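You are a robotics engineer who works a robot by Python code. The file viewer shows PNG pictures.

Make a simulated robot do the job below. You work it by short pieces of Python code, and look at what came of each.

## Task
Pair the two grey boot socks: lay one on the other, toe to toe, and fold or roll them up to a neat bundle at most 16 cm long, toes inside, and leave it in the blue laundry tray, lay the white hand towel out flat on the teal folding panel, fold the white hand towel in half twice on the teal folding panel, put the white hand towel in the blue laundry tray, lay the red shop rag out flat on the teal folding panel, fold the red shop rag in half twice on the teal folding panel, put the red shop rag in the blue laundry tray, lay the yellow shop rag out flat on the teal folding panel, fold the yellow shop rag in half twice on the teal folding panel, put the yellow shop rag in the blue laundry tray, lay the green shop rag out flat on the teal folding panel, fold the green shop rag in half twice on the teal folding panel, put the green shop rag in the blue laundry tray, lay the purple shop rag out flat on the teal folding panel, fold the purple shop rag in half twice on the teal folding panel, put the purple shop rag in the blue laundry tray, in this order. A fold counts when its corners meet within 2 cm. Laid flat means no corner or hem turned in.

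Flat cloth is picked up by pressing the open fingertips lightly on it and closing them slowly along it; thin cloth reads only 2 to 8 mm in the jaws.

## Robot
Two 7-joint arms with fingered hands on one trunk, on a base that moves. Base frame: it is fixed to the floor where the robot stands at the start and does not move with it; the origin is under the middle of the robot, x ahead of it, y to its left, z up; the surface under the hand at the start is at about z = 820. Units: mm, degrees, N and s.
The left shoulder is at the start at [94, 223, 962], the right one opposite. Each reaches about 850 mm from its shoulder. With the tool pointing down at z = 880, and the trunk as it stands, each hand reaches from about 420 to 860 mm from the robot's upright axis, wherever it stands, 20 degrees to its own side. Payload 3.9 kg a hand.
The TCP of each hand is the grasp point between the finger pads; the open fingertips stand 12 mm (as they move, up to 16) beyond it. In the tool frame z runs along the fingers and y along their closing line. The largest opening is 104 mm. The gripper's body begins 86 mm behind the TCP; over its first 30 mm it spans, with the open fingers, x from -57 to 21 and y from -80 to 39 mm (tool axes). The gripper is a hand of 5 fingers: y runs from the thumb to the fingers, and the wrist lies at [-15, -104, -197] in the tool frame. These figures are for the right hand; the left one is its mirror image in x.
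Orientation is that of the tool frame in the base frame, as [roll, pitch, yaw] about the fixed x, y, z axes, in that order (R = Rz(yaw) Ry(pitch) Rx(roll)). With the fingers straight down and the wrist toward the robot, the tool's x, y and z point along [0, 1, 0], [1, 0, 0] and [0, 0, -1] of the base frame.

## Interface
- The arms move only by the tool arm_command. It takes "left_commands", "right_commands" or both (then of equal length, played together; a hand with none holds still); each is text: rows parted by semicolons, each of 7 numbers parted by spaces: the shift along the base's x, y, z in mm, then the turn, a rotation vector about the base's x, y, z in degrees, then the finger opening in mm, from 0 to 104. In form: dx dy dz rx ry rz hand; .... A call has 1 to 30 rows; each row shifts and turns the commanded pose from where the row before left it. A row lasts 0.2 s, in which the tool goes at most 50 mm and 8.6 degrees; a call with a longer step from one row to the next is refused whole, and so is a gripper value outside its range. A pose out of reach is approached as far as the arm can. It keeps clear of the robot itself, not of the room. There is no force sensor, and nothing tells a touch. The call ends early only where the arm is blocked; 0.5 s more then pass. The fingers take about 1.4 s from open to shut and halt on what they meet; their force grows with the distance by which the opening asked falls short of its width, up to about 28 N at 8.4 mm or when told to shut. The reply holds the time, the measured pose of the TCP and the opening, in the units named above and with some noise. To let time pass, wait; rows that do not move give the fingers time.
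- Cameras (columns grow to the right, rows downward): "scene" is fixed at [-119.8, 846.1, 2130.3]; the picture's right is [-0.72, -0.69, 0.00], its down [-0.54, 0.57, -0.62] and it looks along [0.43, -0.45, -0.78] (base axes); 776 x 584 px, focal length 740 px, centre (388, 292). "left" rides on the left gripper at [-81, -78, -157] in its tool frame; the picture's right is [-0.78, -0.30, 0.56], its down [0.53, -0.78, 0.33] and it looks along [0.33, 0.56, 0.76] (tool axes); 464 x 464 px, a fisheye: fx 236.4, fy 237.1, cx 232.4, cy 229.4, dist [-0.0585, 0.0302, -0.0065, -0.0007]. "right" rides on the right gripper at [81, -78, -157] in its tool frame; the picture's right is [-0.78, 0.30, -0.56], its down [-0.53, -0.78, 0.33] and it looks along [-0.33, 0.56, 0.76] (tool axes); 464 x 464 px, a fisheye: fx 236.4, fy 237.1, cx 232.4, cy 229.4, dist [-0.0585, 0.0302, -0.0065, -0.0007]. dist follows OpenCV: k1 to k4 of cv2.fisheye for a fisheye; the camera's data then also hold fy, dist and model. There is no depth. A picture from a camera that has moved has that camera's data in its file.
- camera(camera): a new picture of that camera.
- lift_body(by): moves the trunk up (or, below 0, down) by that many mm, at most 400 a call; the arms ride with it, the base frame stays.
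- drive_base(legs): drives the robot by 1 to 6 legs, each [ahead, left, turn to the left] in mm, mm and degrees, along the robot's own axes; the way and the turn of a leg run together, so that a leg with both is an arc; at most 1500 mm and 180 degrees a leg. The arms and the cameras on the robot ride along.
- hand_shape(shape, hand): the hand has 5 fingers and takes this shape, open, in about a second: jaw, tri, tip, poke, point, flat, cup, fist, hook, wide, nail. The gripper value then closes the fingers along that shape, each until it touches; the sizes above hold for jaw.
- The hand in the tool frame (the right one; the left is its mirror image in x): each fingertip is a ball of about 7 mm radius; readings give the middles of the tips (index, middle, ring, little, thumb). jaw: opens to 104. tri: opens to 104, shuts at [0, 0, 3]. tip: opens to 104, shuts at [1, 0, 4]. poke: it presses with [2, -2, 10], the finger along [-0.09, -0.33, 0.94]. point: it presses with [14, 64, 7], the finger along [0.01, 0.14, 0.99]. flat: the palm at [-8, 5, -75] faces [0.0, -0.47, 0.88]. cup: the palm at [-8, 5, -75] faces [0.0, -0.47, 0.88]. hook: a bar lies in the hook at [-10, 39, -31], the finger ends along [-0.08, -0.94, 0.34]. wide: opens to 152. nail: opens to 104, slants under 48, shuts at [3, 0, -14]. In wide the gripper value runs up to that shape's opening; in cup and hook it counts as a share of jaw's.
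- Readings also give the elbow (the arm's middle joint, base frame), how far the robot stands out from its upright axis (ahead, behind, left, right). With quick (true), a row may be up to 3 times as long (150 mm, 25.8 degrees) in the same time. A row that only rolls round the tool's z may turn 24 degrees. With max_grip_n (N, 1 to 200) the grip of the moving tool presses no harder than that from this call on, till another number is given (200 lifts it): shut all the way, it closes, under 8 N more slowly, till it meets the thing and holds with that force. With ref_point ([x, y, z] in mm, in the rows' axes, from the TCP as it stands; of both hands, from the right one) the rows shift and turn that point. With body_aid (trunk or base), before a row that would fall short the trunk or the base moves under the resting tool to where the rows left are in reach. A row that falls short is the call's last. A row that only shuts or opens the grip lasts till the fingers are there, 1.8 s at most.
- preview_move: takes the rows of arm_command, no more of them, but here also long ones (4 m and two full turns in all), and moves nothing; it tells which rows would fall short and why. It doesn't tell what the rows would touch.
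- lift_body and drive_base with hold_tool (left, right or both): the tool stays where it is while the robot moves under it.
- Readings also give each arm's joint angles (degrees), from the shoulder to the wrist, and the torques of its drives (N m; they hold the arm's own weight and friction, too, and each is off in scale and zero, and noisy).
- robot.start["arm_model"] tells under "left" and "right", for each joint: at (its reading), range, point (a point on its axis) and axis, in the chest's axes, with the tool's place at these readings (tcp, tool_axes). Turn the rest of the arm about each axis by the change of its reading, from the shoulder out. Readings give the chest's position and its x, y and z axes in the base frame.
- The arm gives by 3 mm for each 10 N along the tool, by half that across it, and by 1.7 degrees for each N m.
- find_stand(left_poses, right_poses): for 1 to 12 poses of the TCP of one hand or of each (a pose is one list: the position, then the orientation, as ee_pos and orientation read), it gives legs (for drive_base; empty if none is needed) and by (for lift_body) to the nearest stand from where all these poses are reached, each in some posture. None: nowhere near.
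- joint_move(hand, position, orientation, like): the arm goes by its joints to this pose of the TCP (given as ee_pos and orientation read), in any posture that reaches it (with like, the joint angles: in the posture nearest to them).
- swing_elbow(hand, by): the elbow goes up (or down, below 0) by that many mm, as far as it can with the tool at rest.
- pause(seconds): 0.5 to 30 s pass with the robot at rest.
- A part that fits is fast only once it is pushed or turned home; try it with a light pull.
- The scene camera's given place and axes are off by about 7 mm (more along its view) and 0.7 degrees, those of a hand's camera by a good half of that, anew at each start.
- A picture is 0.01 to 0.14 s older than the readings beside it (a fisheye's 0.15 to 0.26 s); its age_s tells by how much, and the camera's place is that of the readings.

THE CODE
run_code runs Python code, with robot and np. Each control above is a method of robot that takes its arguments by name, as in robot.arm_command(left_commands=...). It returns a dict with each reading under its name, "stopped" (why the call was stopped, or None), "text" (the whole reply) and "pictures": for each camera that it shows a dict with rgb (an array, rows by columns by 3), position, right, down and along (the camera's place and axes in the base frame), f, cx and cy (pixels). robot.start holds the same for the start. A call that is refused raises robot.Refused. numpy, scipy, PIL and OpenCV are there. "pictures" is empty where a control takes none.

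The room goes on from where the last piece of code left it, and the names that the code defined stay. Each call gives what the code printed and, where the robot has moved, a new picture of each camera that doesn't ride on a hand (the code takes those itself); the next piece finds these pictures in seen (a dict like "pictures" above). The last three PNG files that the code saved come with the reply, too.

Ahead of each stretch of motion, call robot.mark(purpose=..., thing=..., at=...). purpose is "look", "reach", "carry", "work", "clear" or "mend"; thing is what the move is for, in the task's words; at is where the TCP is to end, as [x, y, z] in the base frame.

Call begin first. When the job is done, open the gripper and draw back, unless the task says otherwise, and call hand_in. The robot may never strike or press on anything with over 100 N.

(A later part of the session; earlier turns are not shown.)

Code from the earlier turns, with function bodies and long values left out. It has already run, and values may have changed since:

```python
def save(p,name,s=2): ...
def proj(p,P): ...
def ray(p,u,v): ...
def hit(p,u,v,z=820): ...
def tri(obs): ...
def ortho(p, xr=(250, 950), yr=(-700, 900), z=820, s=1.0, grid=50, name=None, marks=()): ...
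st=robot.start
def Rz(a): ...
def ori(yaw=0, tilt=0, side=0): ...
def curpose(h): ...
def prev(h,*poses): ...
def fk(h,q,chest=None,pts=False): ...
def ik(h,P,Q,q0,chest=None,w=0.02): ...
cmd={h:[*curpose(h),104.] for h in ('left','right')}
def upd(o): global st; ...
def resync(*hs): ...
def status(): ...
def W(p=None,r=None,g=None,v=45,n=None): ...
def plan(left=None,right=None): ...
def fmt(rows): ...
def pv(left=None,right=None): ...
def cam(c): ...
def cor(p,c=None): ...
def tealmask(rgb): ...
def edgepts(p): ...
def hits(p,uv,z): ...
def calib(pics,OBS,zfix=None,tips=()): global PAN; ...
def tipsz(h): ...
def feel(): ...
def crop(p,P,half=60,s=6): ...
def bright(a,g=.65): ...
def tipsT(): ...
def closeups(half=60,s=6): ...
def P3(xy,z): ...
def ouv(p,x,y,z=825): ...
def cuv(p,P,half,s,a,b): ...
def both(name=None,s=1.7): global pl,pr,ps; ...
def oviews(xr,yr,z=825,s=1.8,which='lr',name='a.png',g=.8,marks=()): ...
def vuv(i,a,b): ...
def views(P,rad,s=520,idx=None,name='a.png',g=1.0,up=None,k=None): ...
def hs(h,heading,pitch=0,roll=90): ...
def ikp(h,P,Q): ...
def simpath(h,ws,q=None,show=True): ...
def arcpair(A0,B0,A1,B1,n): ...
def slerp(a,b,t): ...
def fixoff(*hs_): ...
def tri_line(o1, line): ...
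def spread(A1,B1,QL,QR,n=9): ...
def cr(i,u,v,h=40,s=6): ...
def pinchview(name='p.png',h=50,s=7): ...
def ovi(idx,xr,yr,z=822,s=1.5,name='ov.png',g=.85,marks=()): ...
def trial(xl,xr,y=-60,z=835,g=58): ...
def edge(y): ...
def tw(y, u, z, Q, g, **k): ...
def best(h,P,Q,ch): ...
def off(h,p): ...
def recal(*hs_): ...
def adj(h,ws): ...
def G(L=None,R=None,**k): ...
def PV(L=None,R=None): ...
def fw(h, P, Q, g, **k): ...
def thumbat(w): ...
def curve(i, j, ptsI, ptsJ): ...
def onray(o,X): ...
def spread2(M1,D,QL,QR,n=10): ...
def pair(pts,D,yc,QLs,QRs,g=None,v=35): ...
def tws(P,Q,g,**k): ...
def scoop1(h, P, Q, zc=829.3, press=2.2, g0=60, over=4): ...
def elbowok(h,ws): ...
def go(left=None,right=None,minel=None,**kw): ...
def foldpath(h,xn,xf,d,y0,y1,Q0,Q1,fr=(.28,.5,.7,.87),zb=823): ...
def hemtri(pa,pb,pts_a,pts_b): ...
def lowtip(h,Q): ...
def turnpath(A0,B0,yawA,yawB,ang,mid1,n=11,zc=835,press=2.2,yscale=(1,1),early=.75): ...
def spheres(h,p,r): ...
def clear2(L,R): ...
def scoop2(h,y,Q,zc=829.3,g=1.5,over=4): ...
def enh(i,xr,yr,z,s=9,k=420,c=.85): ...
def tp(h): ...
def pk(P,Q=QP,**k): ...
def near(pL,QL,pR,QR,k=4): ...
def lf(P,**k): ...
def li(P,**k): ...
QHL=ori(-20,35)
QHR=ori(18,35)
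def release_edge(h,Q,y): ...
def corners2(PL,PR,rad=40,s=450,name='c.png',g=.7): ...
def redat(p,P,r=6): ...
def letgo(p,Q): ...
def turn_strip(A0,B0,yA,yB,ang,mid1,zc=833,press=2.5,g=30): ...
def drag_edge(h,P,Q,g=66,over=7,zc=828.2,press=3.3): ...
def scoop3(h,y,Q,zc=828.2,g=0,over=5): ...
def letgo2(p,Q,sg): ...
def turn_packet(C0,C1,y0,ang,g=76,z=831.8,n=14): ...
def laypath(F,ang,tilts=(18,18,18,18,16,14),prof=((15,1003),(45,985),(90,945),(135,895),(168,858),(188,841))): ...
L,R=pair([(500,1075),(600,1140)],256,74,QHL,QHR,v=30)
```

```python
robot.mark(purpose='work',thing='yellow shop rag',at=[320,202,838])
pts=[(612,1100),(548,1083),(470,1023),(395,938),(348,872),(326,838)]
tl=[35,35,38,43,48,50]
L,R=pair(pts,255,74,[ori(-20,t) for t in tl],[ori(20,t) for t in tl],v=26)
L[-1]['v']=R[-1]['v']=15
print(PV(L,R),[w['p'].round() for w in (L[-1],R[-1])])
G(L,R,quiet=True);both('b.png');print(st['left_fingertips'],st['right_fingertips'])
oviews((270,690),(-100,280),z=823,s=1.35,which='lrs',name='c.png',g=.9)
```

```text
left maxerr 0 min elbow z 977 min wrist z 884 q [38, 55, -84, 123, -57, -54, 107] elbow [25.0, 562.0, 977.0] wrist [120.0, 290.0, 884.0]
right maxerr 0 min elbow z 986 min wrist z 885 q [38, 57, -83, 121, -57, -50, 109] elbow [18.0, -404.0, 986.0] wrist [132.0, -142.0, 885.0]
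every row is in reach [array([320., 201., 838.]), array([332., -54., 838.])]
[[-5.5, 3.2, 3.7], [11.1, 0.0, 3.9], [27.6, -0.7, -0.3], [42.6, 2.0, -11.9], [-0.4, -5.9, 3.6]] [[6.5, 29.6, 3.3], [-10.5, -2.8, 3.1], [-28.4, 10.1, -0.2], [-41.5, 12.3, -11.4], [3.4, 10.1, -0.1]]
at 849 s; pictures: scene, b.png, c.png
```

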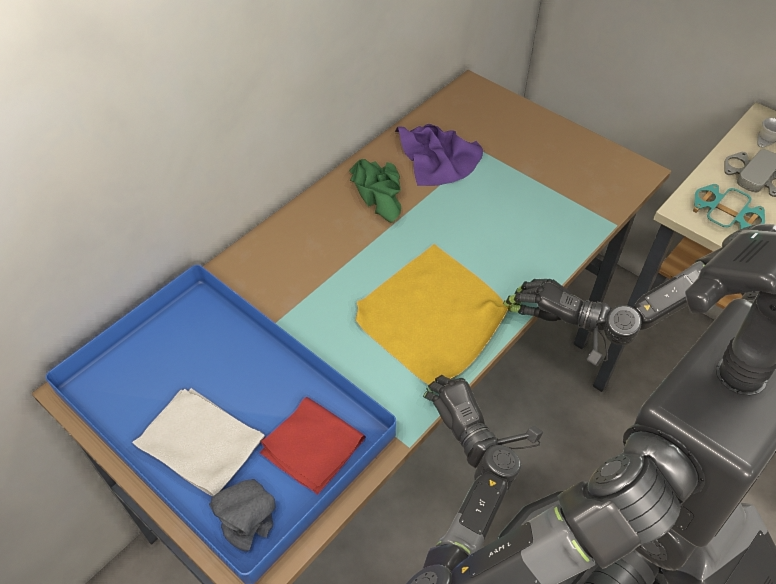

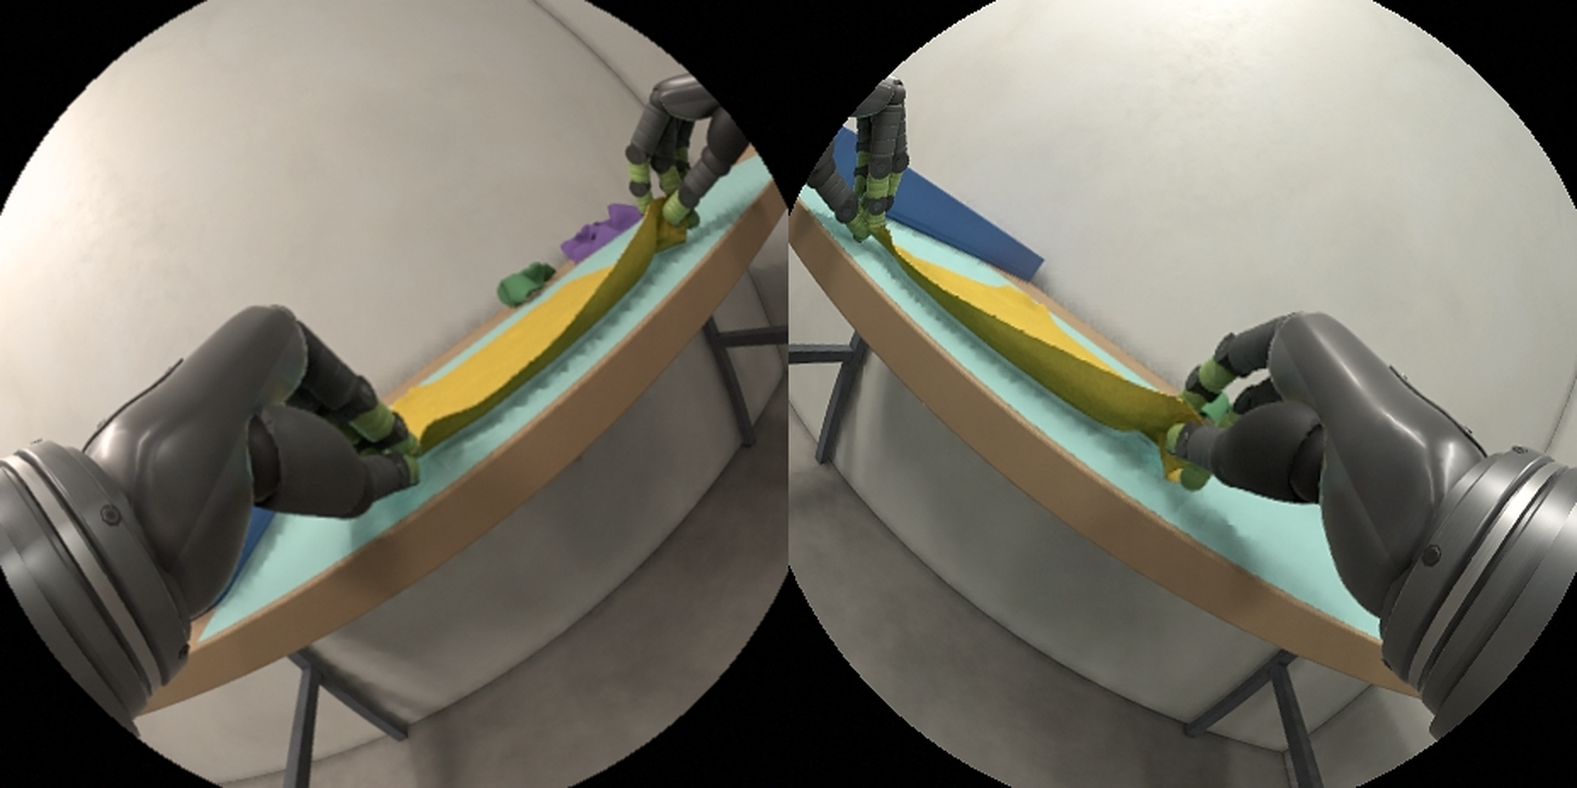

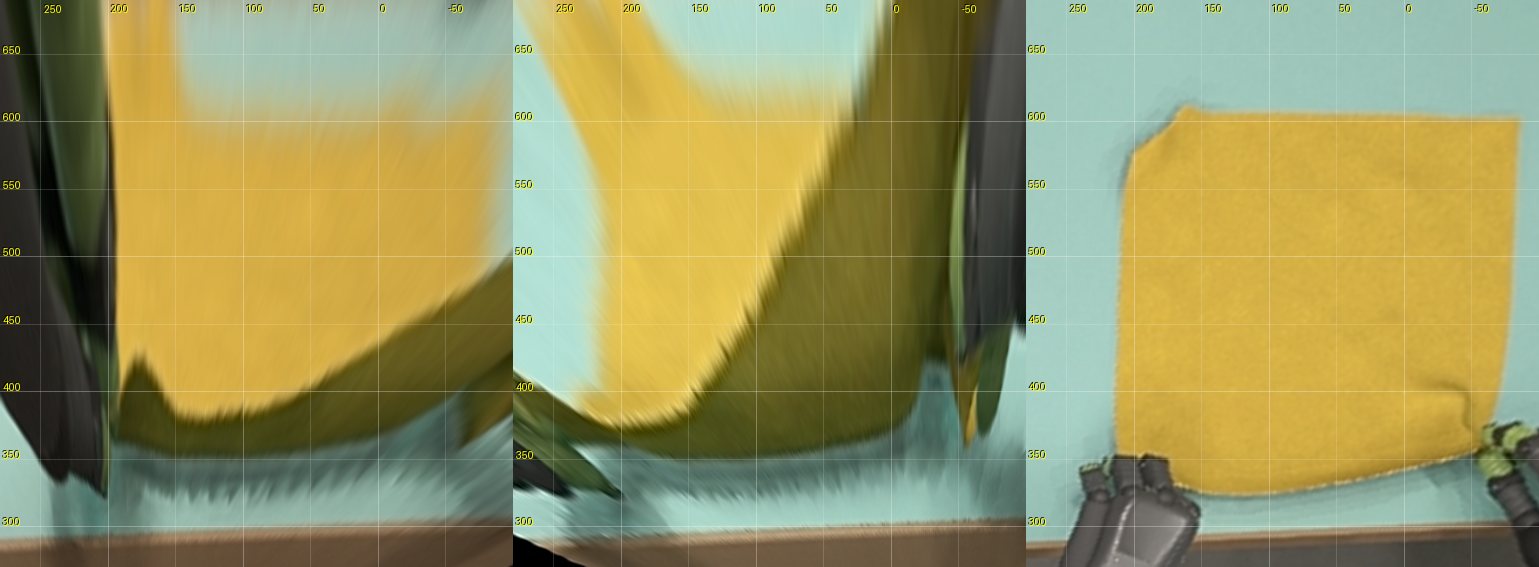

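```python
print([j['range'] for j in robot.start['arm_model']['left']['joints']] if 'joints' in robot.start['arm_model']['left'] else robot.start['arm_model']['left'])
for x0,t in [(330,10),(330,25),(350,20),(370,20),(370,30)]:
    pts=[(335,900),(x0+20,1020),(x0+10,1130),(x0,1105),(x0+60,1085)];tl=[45,35,t,t,t]
    L,R=pair(pts,255,74,[ori(-20,t) for t in tl],[ori(20,t) for t in tl],v=30)
    print(x0,t,PV(L,R))
```

```text
{'at': [133.43, 38.51, -57.85, 91.82, 81.48, -115.33, 48.98], 'range': [[-66.0, 170.0], [-23.0, 147.0], [-147.0, 147.0], [2.0, 144.0], [-164.0, 164.0], [-115.0, 115.0], [-172.0, 172.0]], 'point': [[37.3, 153.6, 0.1], [37.3, 223.1, 0.1], [93.0, 284.3, 53.1], [223.3, 413.8, 191.8], [234.4, 359.8, 273.8], [233.8, 219.6, 424.2], [278.5, 219.6, 392.2]], 'axis': [[0.0, -1.0, 0.0], [-0.6894, 0.0, 0.7244], [-0.5669, -0.6226, -0.5394], [0.8237, -0.4164, -0.385], [0.0029, 0.682, -0.7314], [-0.4388, -0.6563, -0.6138], [-0.8134, -0.0001, 0.5817]], 'slides': [False, False, False, False, False, False, False], 'tcp': [392.5, 204.6, 267.3], 'tool_axes': [[-0.0001, 1.0, 0.0], [0.9541, 0.0001, 0.2996], [0.2996, 0.0, -0.9541]]}
left maxerr 0 min elbow z 989 min wrist z 911 q [97, 46, -71, 114, 66, -77, 49] elbow [146.0, 528.0, 1163.0] wrist [260.0, 265.0, 1260.0]
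right maxerr 0 min elbow z 997 min wrist z 912 q [99, 47, -74, 111, 67, -74, 46] elbow [139.0, -368.0, 1170.0] wrist [272.0, -112.0, 1262.0]
330 10 every row is in reach
left maxerr 0 min elbow z 989 min wrist z 911 q [92, 53, -72, 125, 48, -67, 58] elbow [120.0, 554.0, 1142.0] wrist [222.0, 279.0, 1219.0]
right maxerr 0 min elbow z 997 min wrist z 912 q [93, 54, -74, 122, 50, -63, 56] elbow [113.0, -393.0, 1148.0] wrist [234.0, -126.0, 1221.0]
330 25 every row is in reach
left maxerr 0 min elbow z 989 min wrist z 911 q [94, 50, -73, 118, 55, -67, 53] elbow [133.0, 542.0, 1153.0] wrist [253.0, 276.0, 1234.0]
right maxerr 0 min elbow z 997 min wrist z 912 q [96, 50, -75, 115, 57, -65, 50] elbow [128.0, -379.0, 1158.0] wrist [265.0, -120.0, 1236.0]
350 20 every row is in reach
left maxerr 0 min elbow z 989 min wrist z 911 q [95, 48, -75, 113, 56, -65, 51] elbow [138.0, 537.0, 1156.0] wrist [273.0, 277.0, 1234.0]
right maxerr 0 min elbow z 997 min wrist z 912 q [97, 48, -77, 110, 57, -62, 49] elbow [136.0, -372.0, 1162.0] wrist [285.0, -119.0, 1236.0]
370 20 every row is in reach
left maxerr 0 min elbow z 989 min wrist z 911 q [91, 52, -75, 120, 42, -59, 58] elbow [123.0, 551.0, 1138.0] wrist [251.0, 285.0, 1203.0]
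right maxerr 0 min elbow z 997 min wrist z 912 q [93, 52, -77, 117, 43, -56, 57] elbow [120.0, -387.0, 1144.0] wrist [263.0, -127.0, 1205.0]
370 30 every row is in reach
at 849 s; pictures: scene
```

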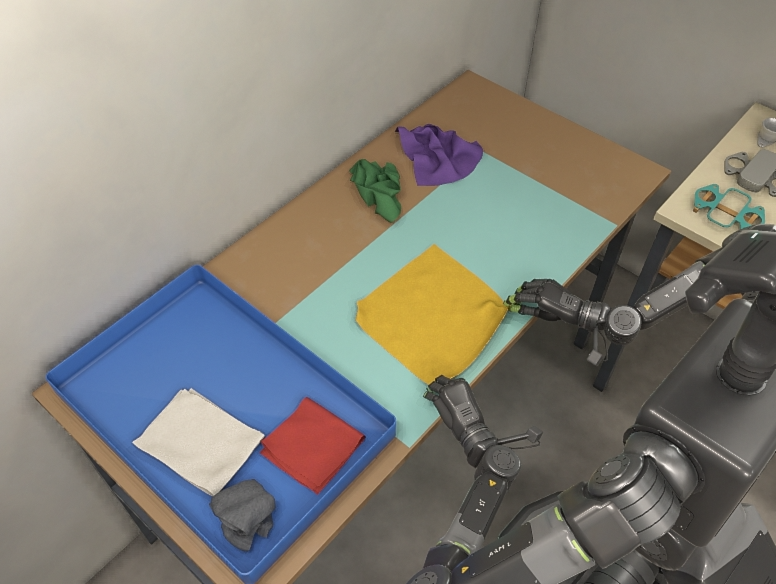

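```python
robot.mark(purpose='mend',thing='yellow shop rag',at=[330,202,1135])
pts=[(345,900),(385,1010),(385,1095),(330,1135)];tl=[45,35,28,24]
L,R=pair(pts,254,74,[ori(-20,t) for t in tl],[ori(20,t) for t in tl],v=30)
L[-1]['v']=R[-1]['v']=18
print(PV(L,R))
G(L,R,quiet=True);both('b.png');print(st['left_fingertips'],st['right_fingertips'])
views((335,70,930),200,s=520,name='c.png',g=.9)
```

```text
left maxerr 0 min elbow z 989 min wrist z 911 q [102, 54, -70, 133, 59, -76, 62] elbow [111.0, 559.0, 1180.0] wrist [164.0, 275.0, 1272.0]
right maxerr 0 min elbow z 996 min wrist z 912 q [103, 57, -72, 130, 61, -71, 59] elbow [95.0, -404.0, 1182.0] wrist [176.0, -127.0, 1273.0]
every row is in reach
[[-5.5, 3.2, 3.7], [11.1, 0.4, 5.0], [27.6, -0.7, -0.3], [42.6, 2.0, -11.9], [-0.2, -6.7, 3.2]] [[6.5, 29.6, 3.3], [-11.9, -4.5, 2.5], [-28.4, 10.1, -0.2], [-41.5, 12.3, -11.4], [4.3, 10.2, -1.4]]
at 853 s; pictures: scene, b.png, c.png
```

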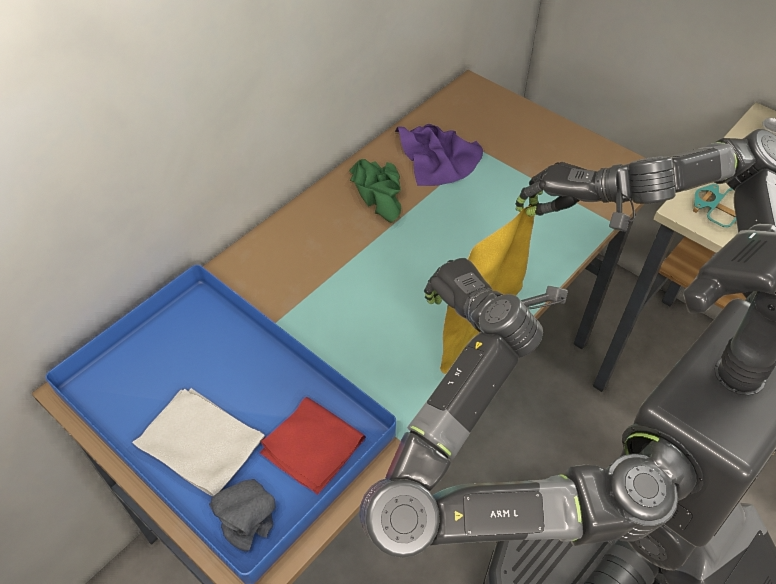

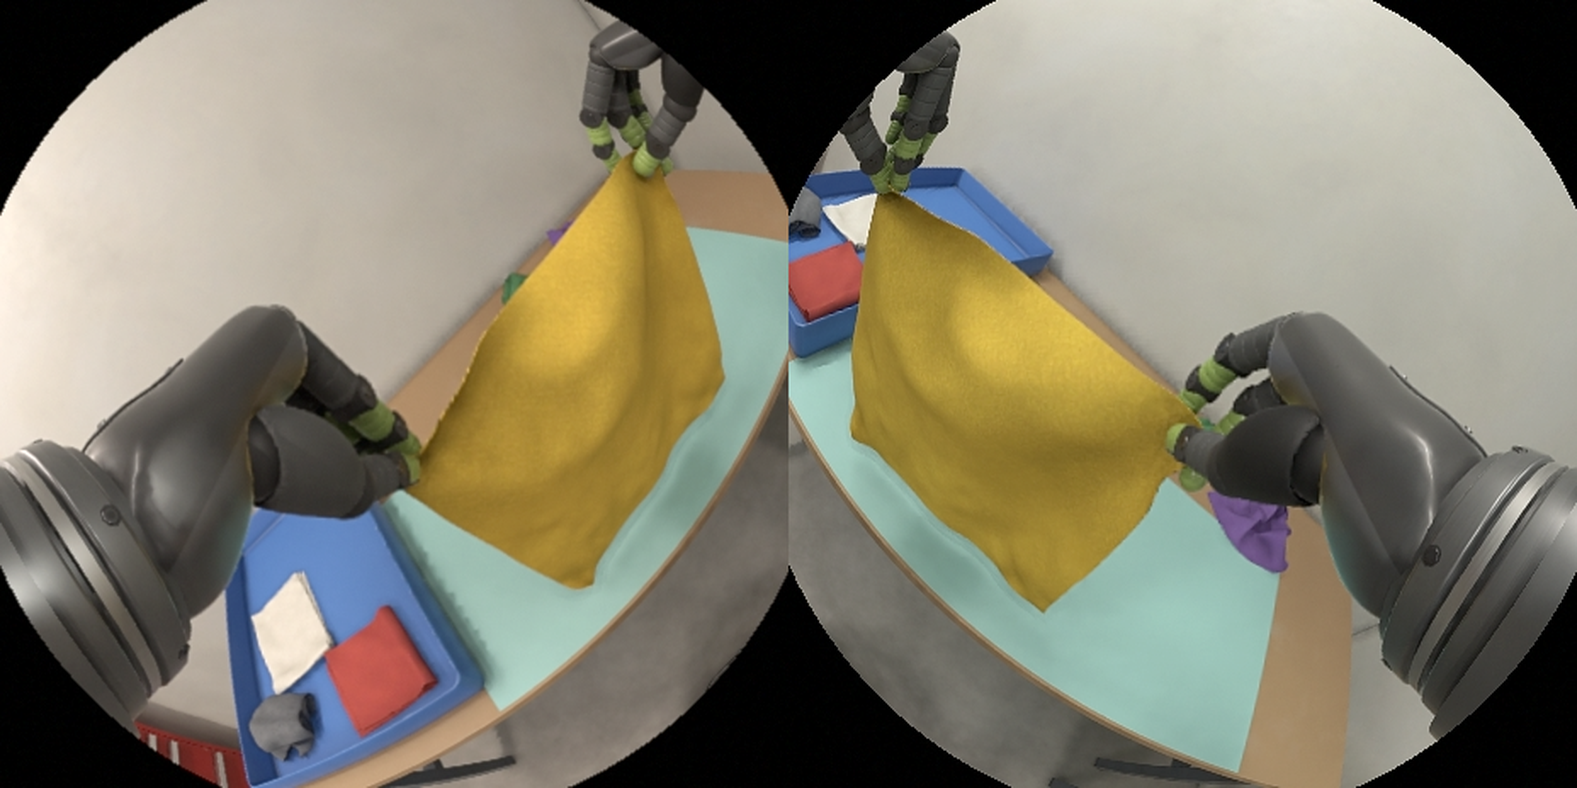

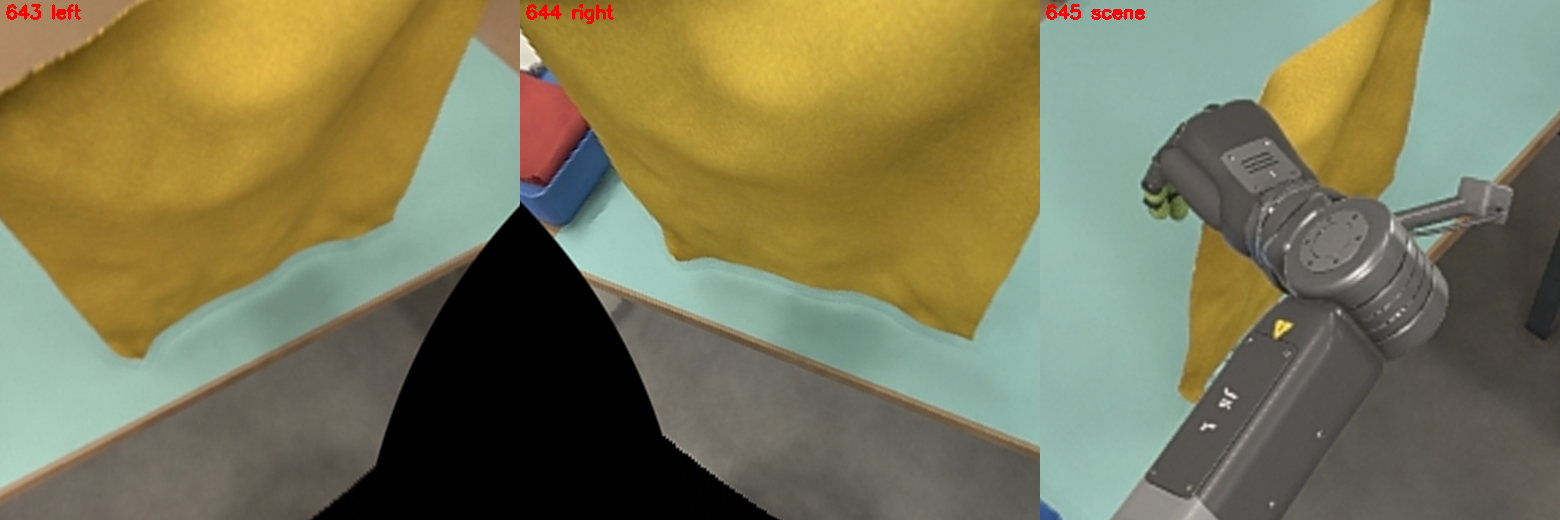

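```python
print(tri([vuv(643,143,357),vuv(644,679,261)]),tri([vuv(643,393,222),vuv(644,972,339)]))
corners2((320,185,870),(350,-80,872),rad=50)
```

```text
(array([326.7, 176.7, 861.3]), [1.3, 1.3]) (array([353.1, -88.1, 872.1]), [3.7, 3.7])
at 853 s; pictures: c.png
```

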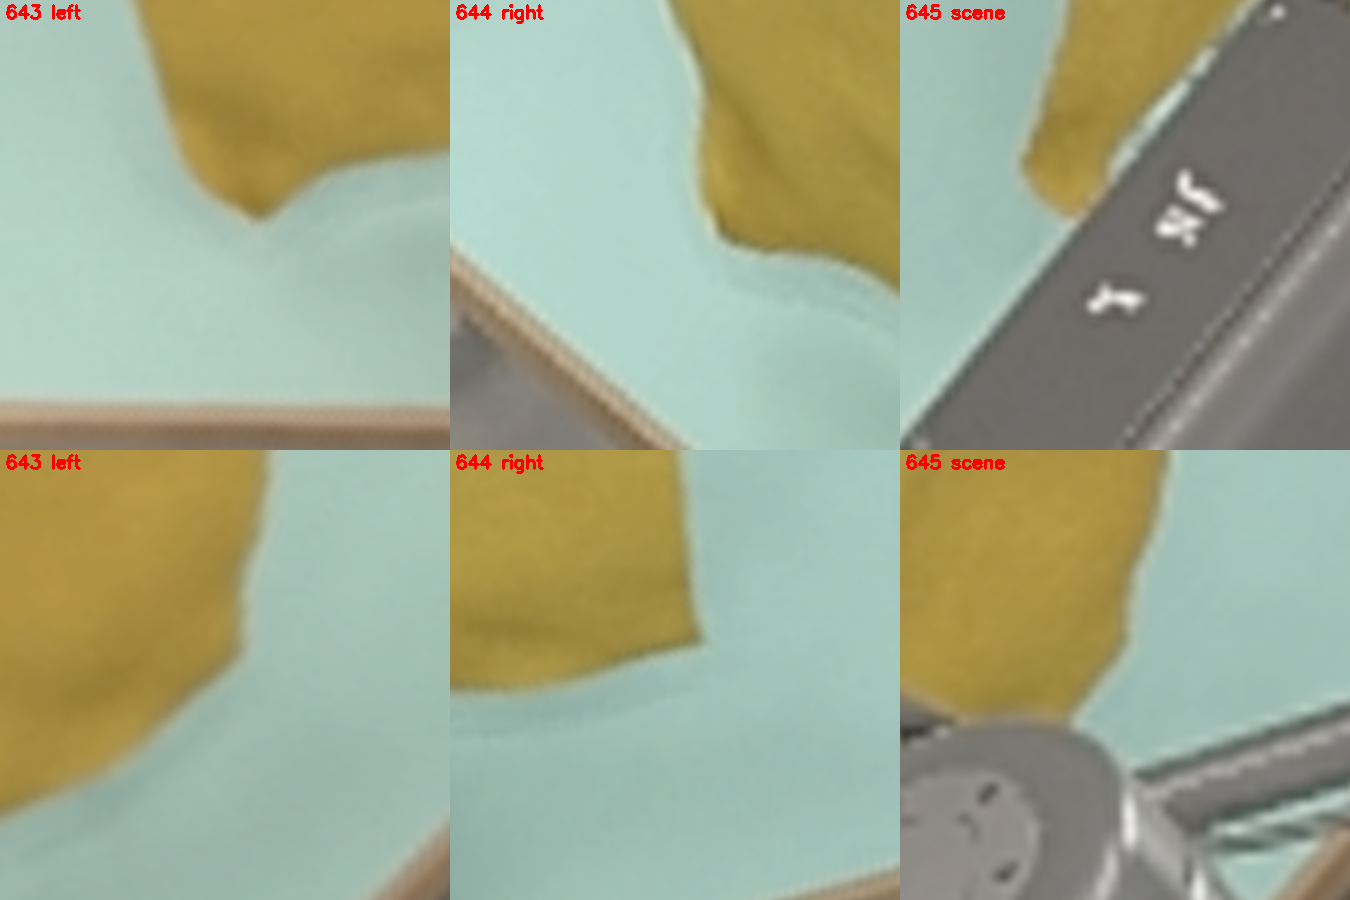

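```python
pts=[(275,1120),(255,1068),(325,1064),(405,1035),(470,972),(535,900),(572,858),(590,839)]
tl=[10,4,8,8,4,-4,-9,-12];yw=[20,20,20,18,15,12,9,8]
L,R=pair(pts,254,76,[ori(-y,t) for y,t in zip(yw,tl)],[ori(y,t) for y,t in zip(yw,tl)],v=24)
L[-1]['v']=R[-1]['v']=14
print(PV(L[:2],R[:2]),clear2(L,R));print(PV(L,R))
```

```text
left maxerr 0 min elbow z 1180 min wrist z 1256 q [101, 51, -71, 137, 74, -87, 66] elbow [125.0, 547.0, 1180.0] wrist [143.0, 254.0, 1256.0]
right maxerr 0 min elbow z 1183 min wrist z 1258 q [103, 55, -74, 135, 76, -83, 61] elbow [101.0, -398.0, 1183.0] wrist [155.0, -109.0, 1258.0]
every row is in reach (50, 26)
left maxerr 0 min elbow z 1089 min wrist z 1055 q [84, 0, -78, 12, 74, -59, 5] elbow [228.0, 284.0, 1094.0] wrist [525.0, 239.0, 1055.0]
right maxerr 10 min elbow z 1096 min wrist z 1056 q [85, -4, -79, 7, 76, -56, 3] elbow [225.0, -100.0, 1097.0] wrist [523.0, -64.0, 1056.0]
right hand would fall short: row 27 (row 27: the arm is stretched; short by 10.0 mm and 1.0 degrees; the last pose is in reach with the trunk moved by -150.0 mm; with body_aid the robot looks for a place from which the rows are in reach)
at 855 s; pictures: scene
```

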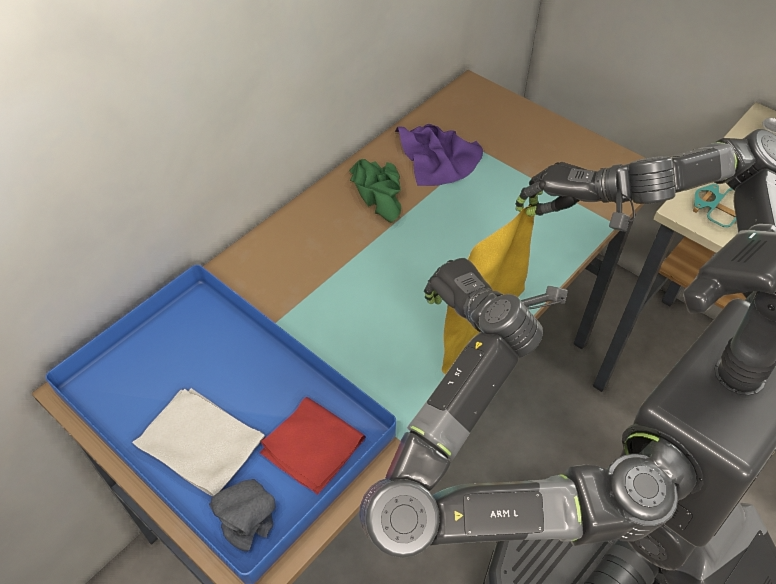

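```python
pts=[(275,1120),(255,1068),(325,1064),(400,1035),(465,972),(530,900),(567,858),(584,839)]
tl=[10,4,8,8,4,-1,-4,-7]
L,R=pair(pts,254,76,[ori(-y,t) for y,t in zip(yw,tl)],[ori(y,t) for y,t in zip(yw,tl)],v=24)
L[-1]['v']=R[-1]['v']=14
print(PV(L,R))
robot.mark(purpose='mend',thing='yellow shop rag',at=list(L[-1]['p']))
LY,RY=L,R
G(L[:5],R[:5],quiet=True);both('b.png');print(st['left_fingertips'],st['right_fingertips'])
oviews((250,600),(-130,260),z=823,s=1.35,which='lrs',name='c.png',g=.9)
```

```text
left maxerr 0 min elbow z 1080 min wrist z 1049 q [82, 12, -81, 39, 67, -57, 22] elbow [222.0, 356.0, 1080.0] wrist [501.0, 241.0, 1049.0]
right maxerr 0 min elbow z 1086 min wrist z 1051 q [83, 6, -82, 27, 71, -55, 16] elbow [225.0, -153.0, 1086.0] wrist [513.0, -65.0, 1051.0]
every row is in reach
[[-5.4, 4.6, 4.0], [11.1, 0.4, 5.0], [27.6, -0.7, -0.3], [42.6, 2.0, -11.9], [0.0, -5.7, 2.8]] [[6.5, 29.6, 3.3], [-10.5, -2.9, 2.8], [-28.4, 10.1, -0.2], [-41.5, 12.3, -11.4], [3.5, 9.8, -0.2]]
at 859 s; pictures: scene, b.png, c.png
```

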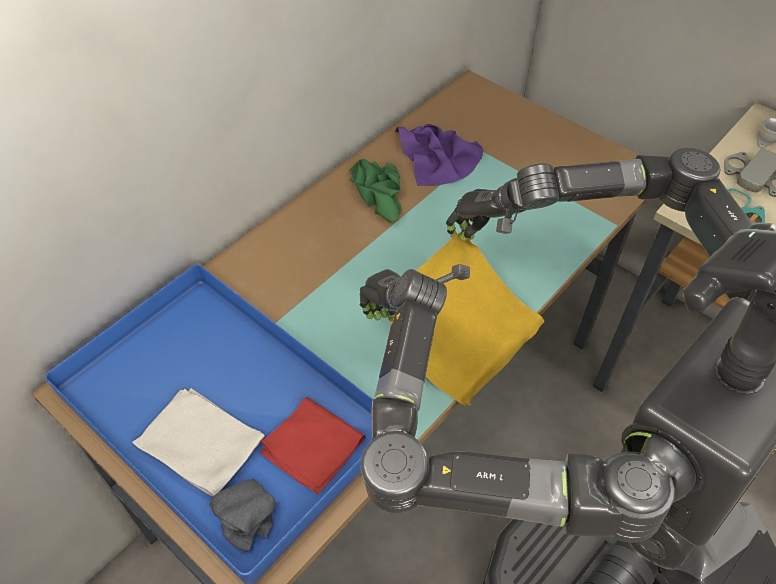

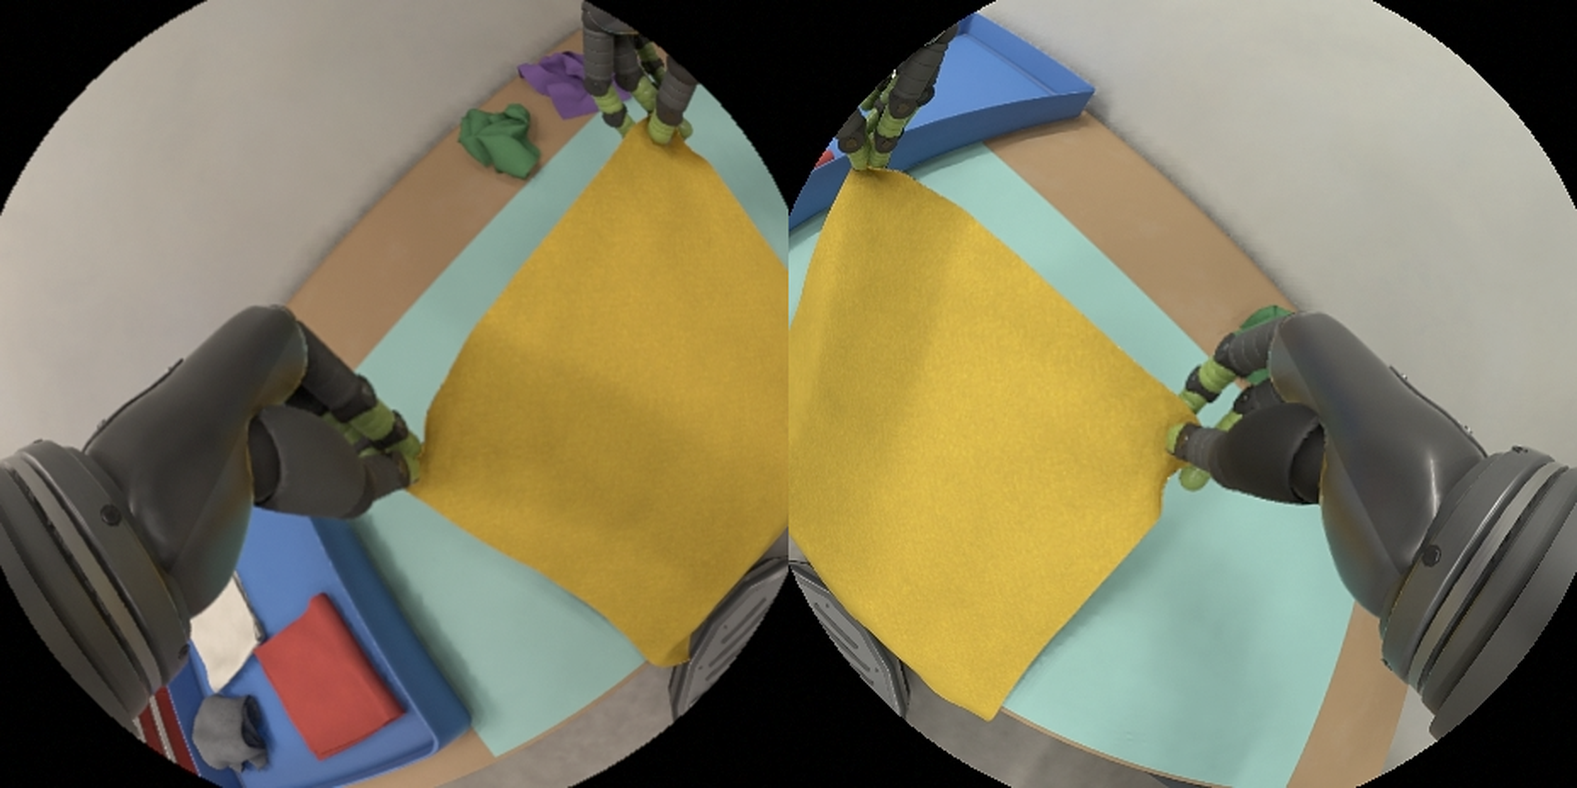

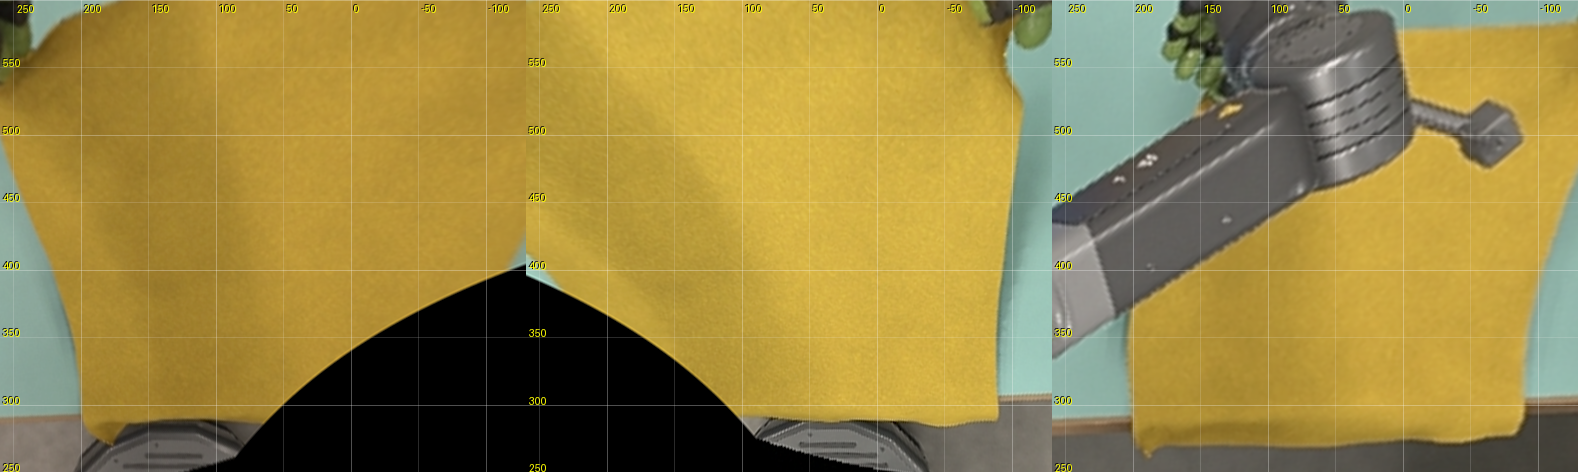

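```python
G(LY[5:],RY[5:],quiet=True);both('b.png')
oviews((250,640),(-130,260),z=823,s=1.35,which='lrs',name='c.png',g=.9)
```

```text
at 862 s; pictures: scene, b.png, c.png
```

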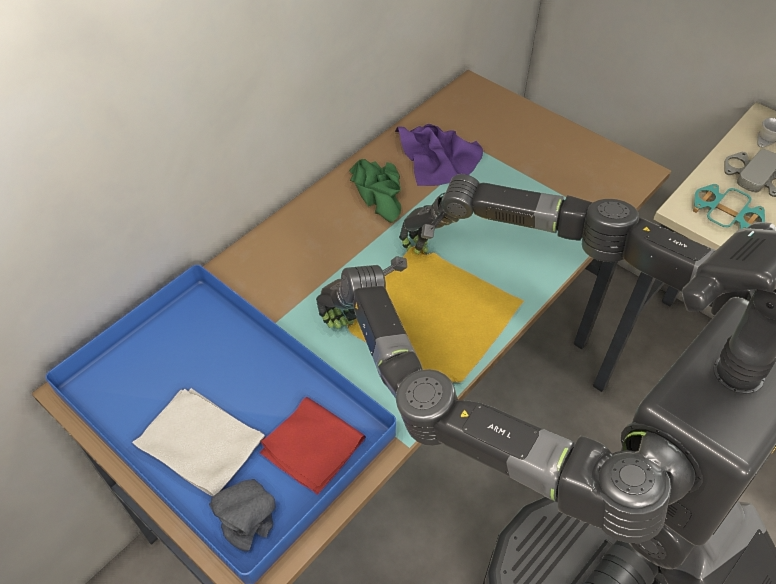

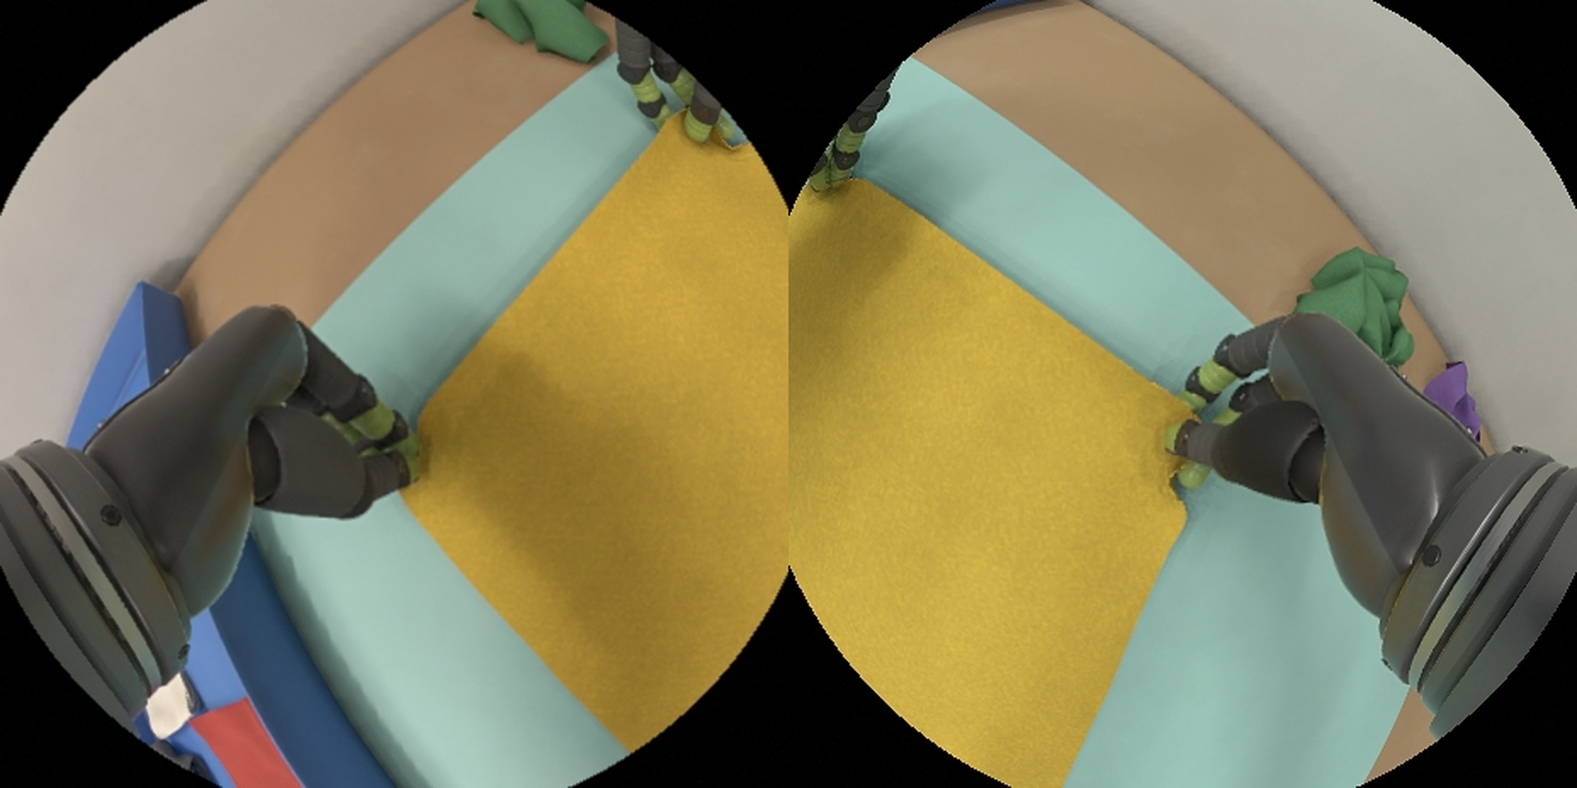

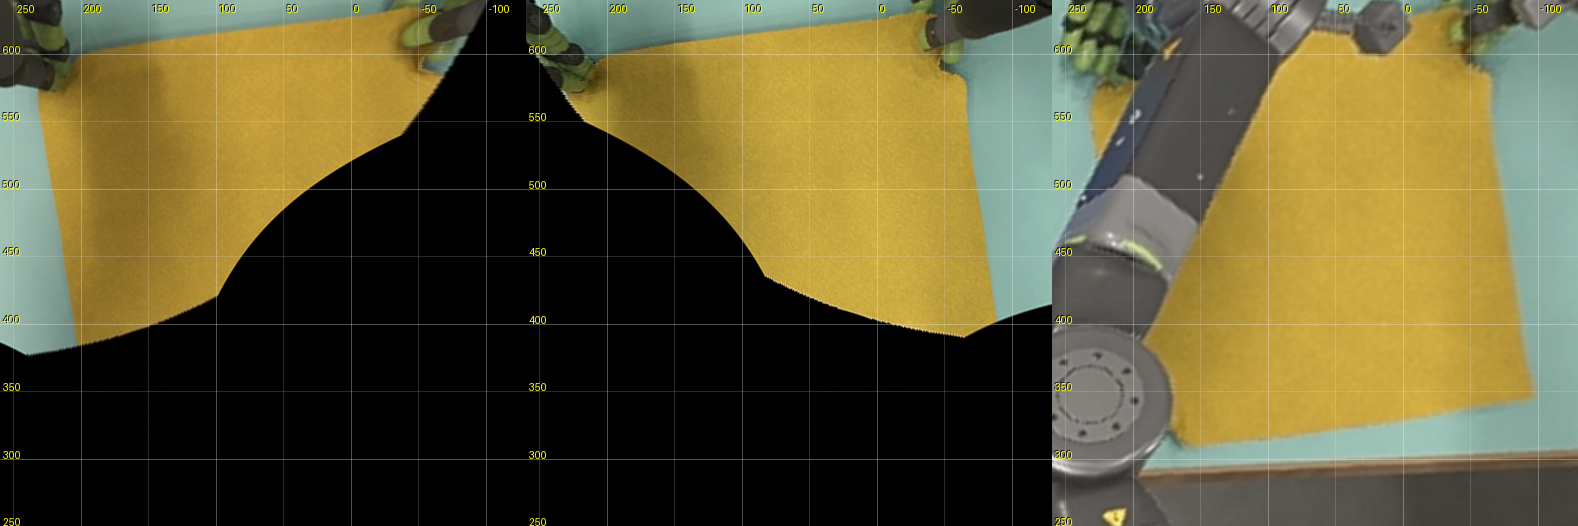

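```python
robot.mark(purpose='clear',thing='yellow shop rag',at=[400,215,900])
L=letgo(tp('left'),cmd['left'][1])[1:]+[W([420,215,905],ori(-14,6),50,v=40)]
R=letgo(tp('right'),cmd['right'][1])[1:]+[W([430,-90,905],ori(14,6),50,v=40)]
G(L,R,quiet=True);both('b.png')
oviews((270,660),(-130,260),z=823,s=1.35,which='lrs',name='c.png',g=.9)
corners2((315,175,826),(345,-90,824),rad=45,name='a.png')
```

```text
at 866 s; pictures: scene, b.png, c.png, a.png
```

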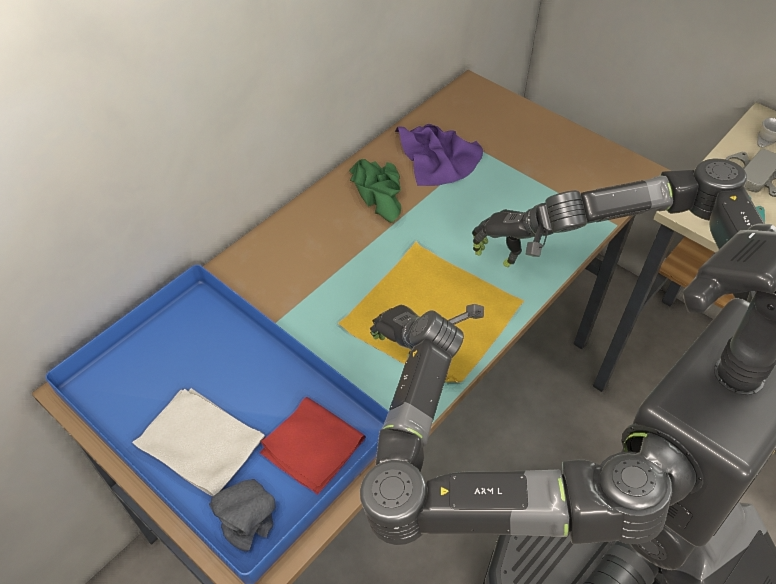

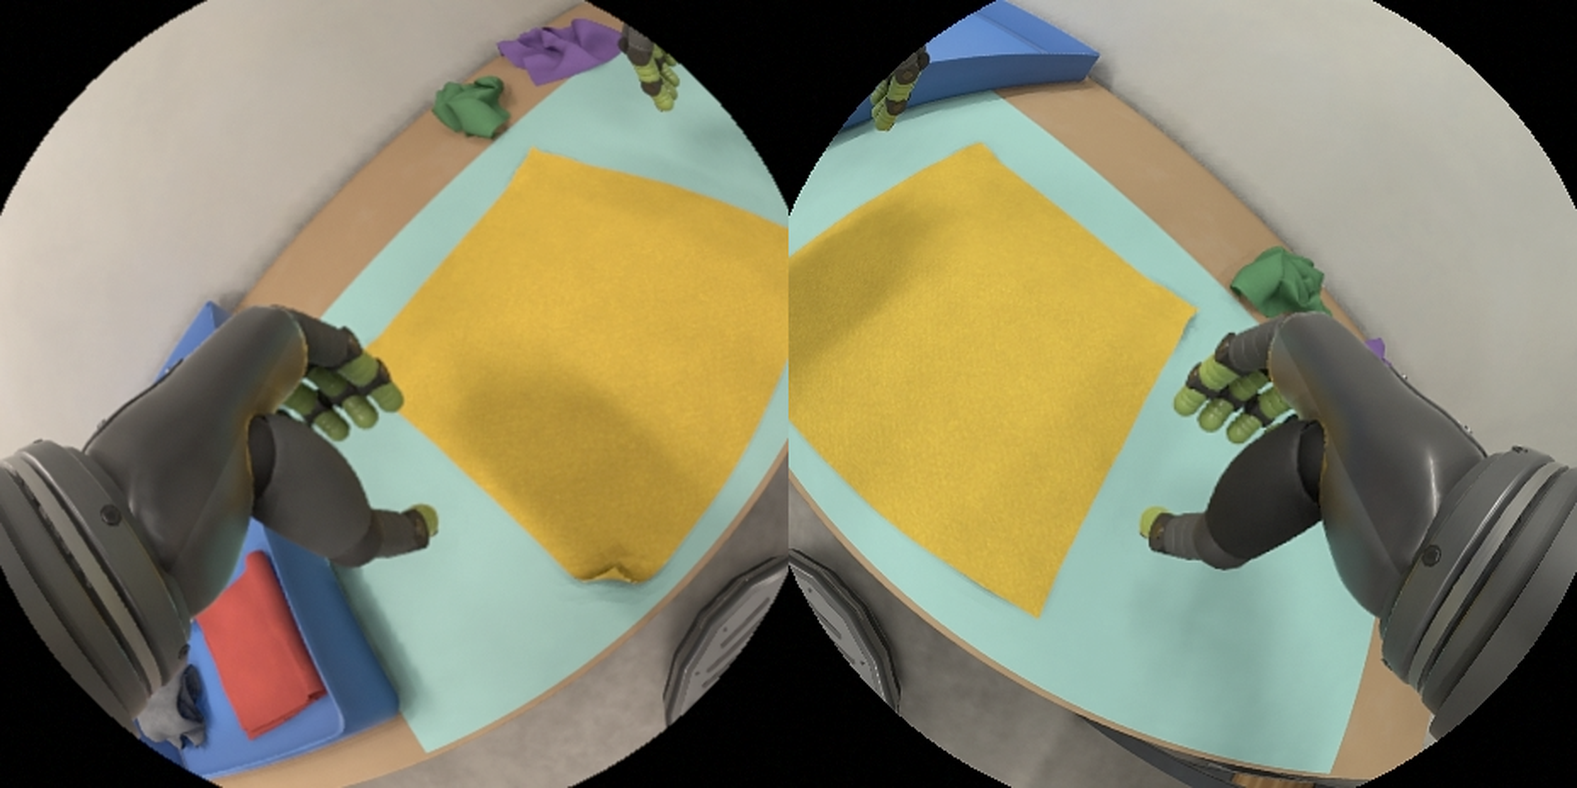

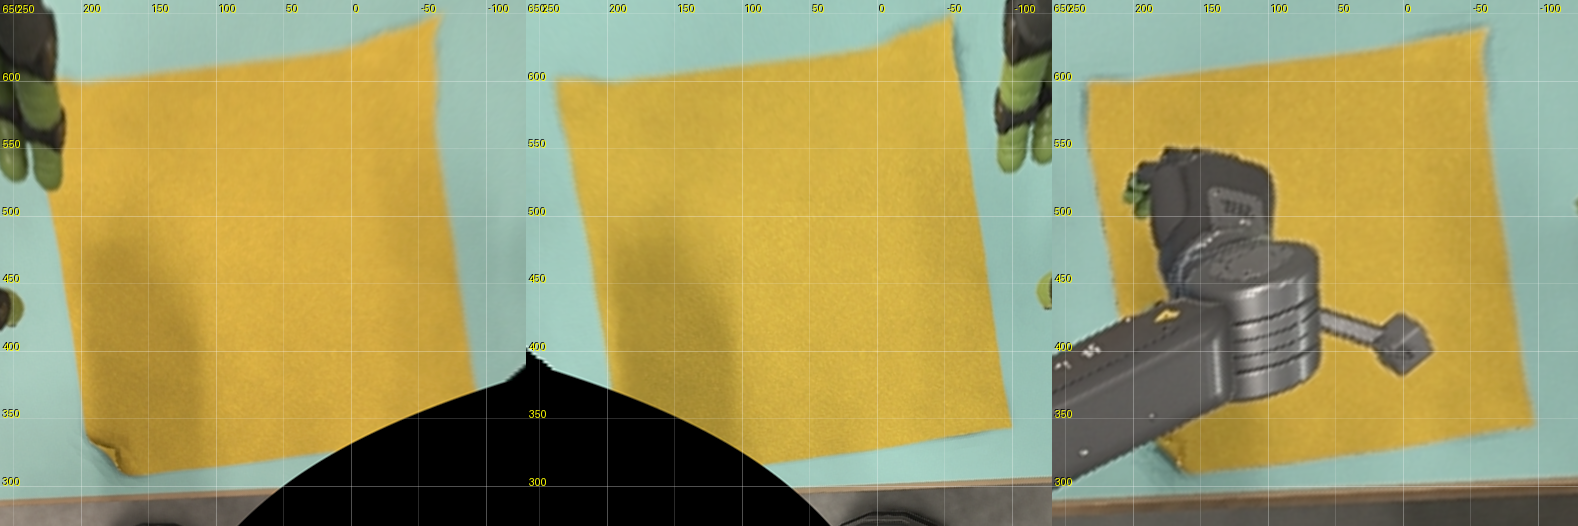

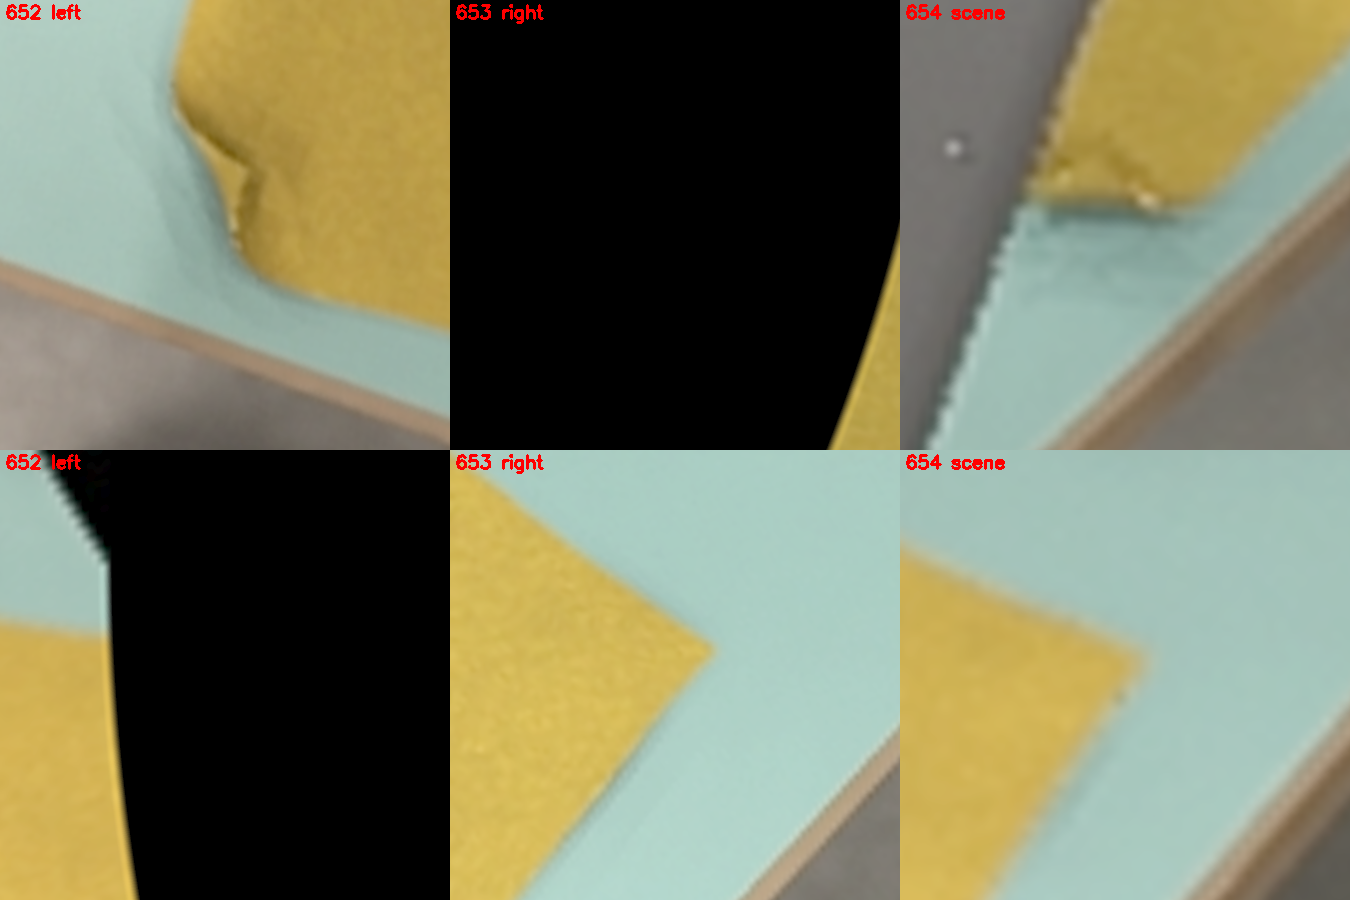

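```python
views((322,180,828),40,s=520,name='a.png',g=.8,idx=[652,654],k=2)
```

```text
at 866 s; pictures: a.png
```

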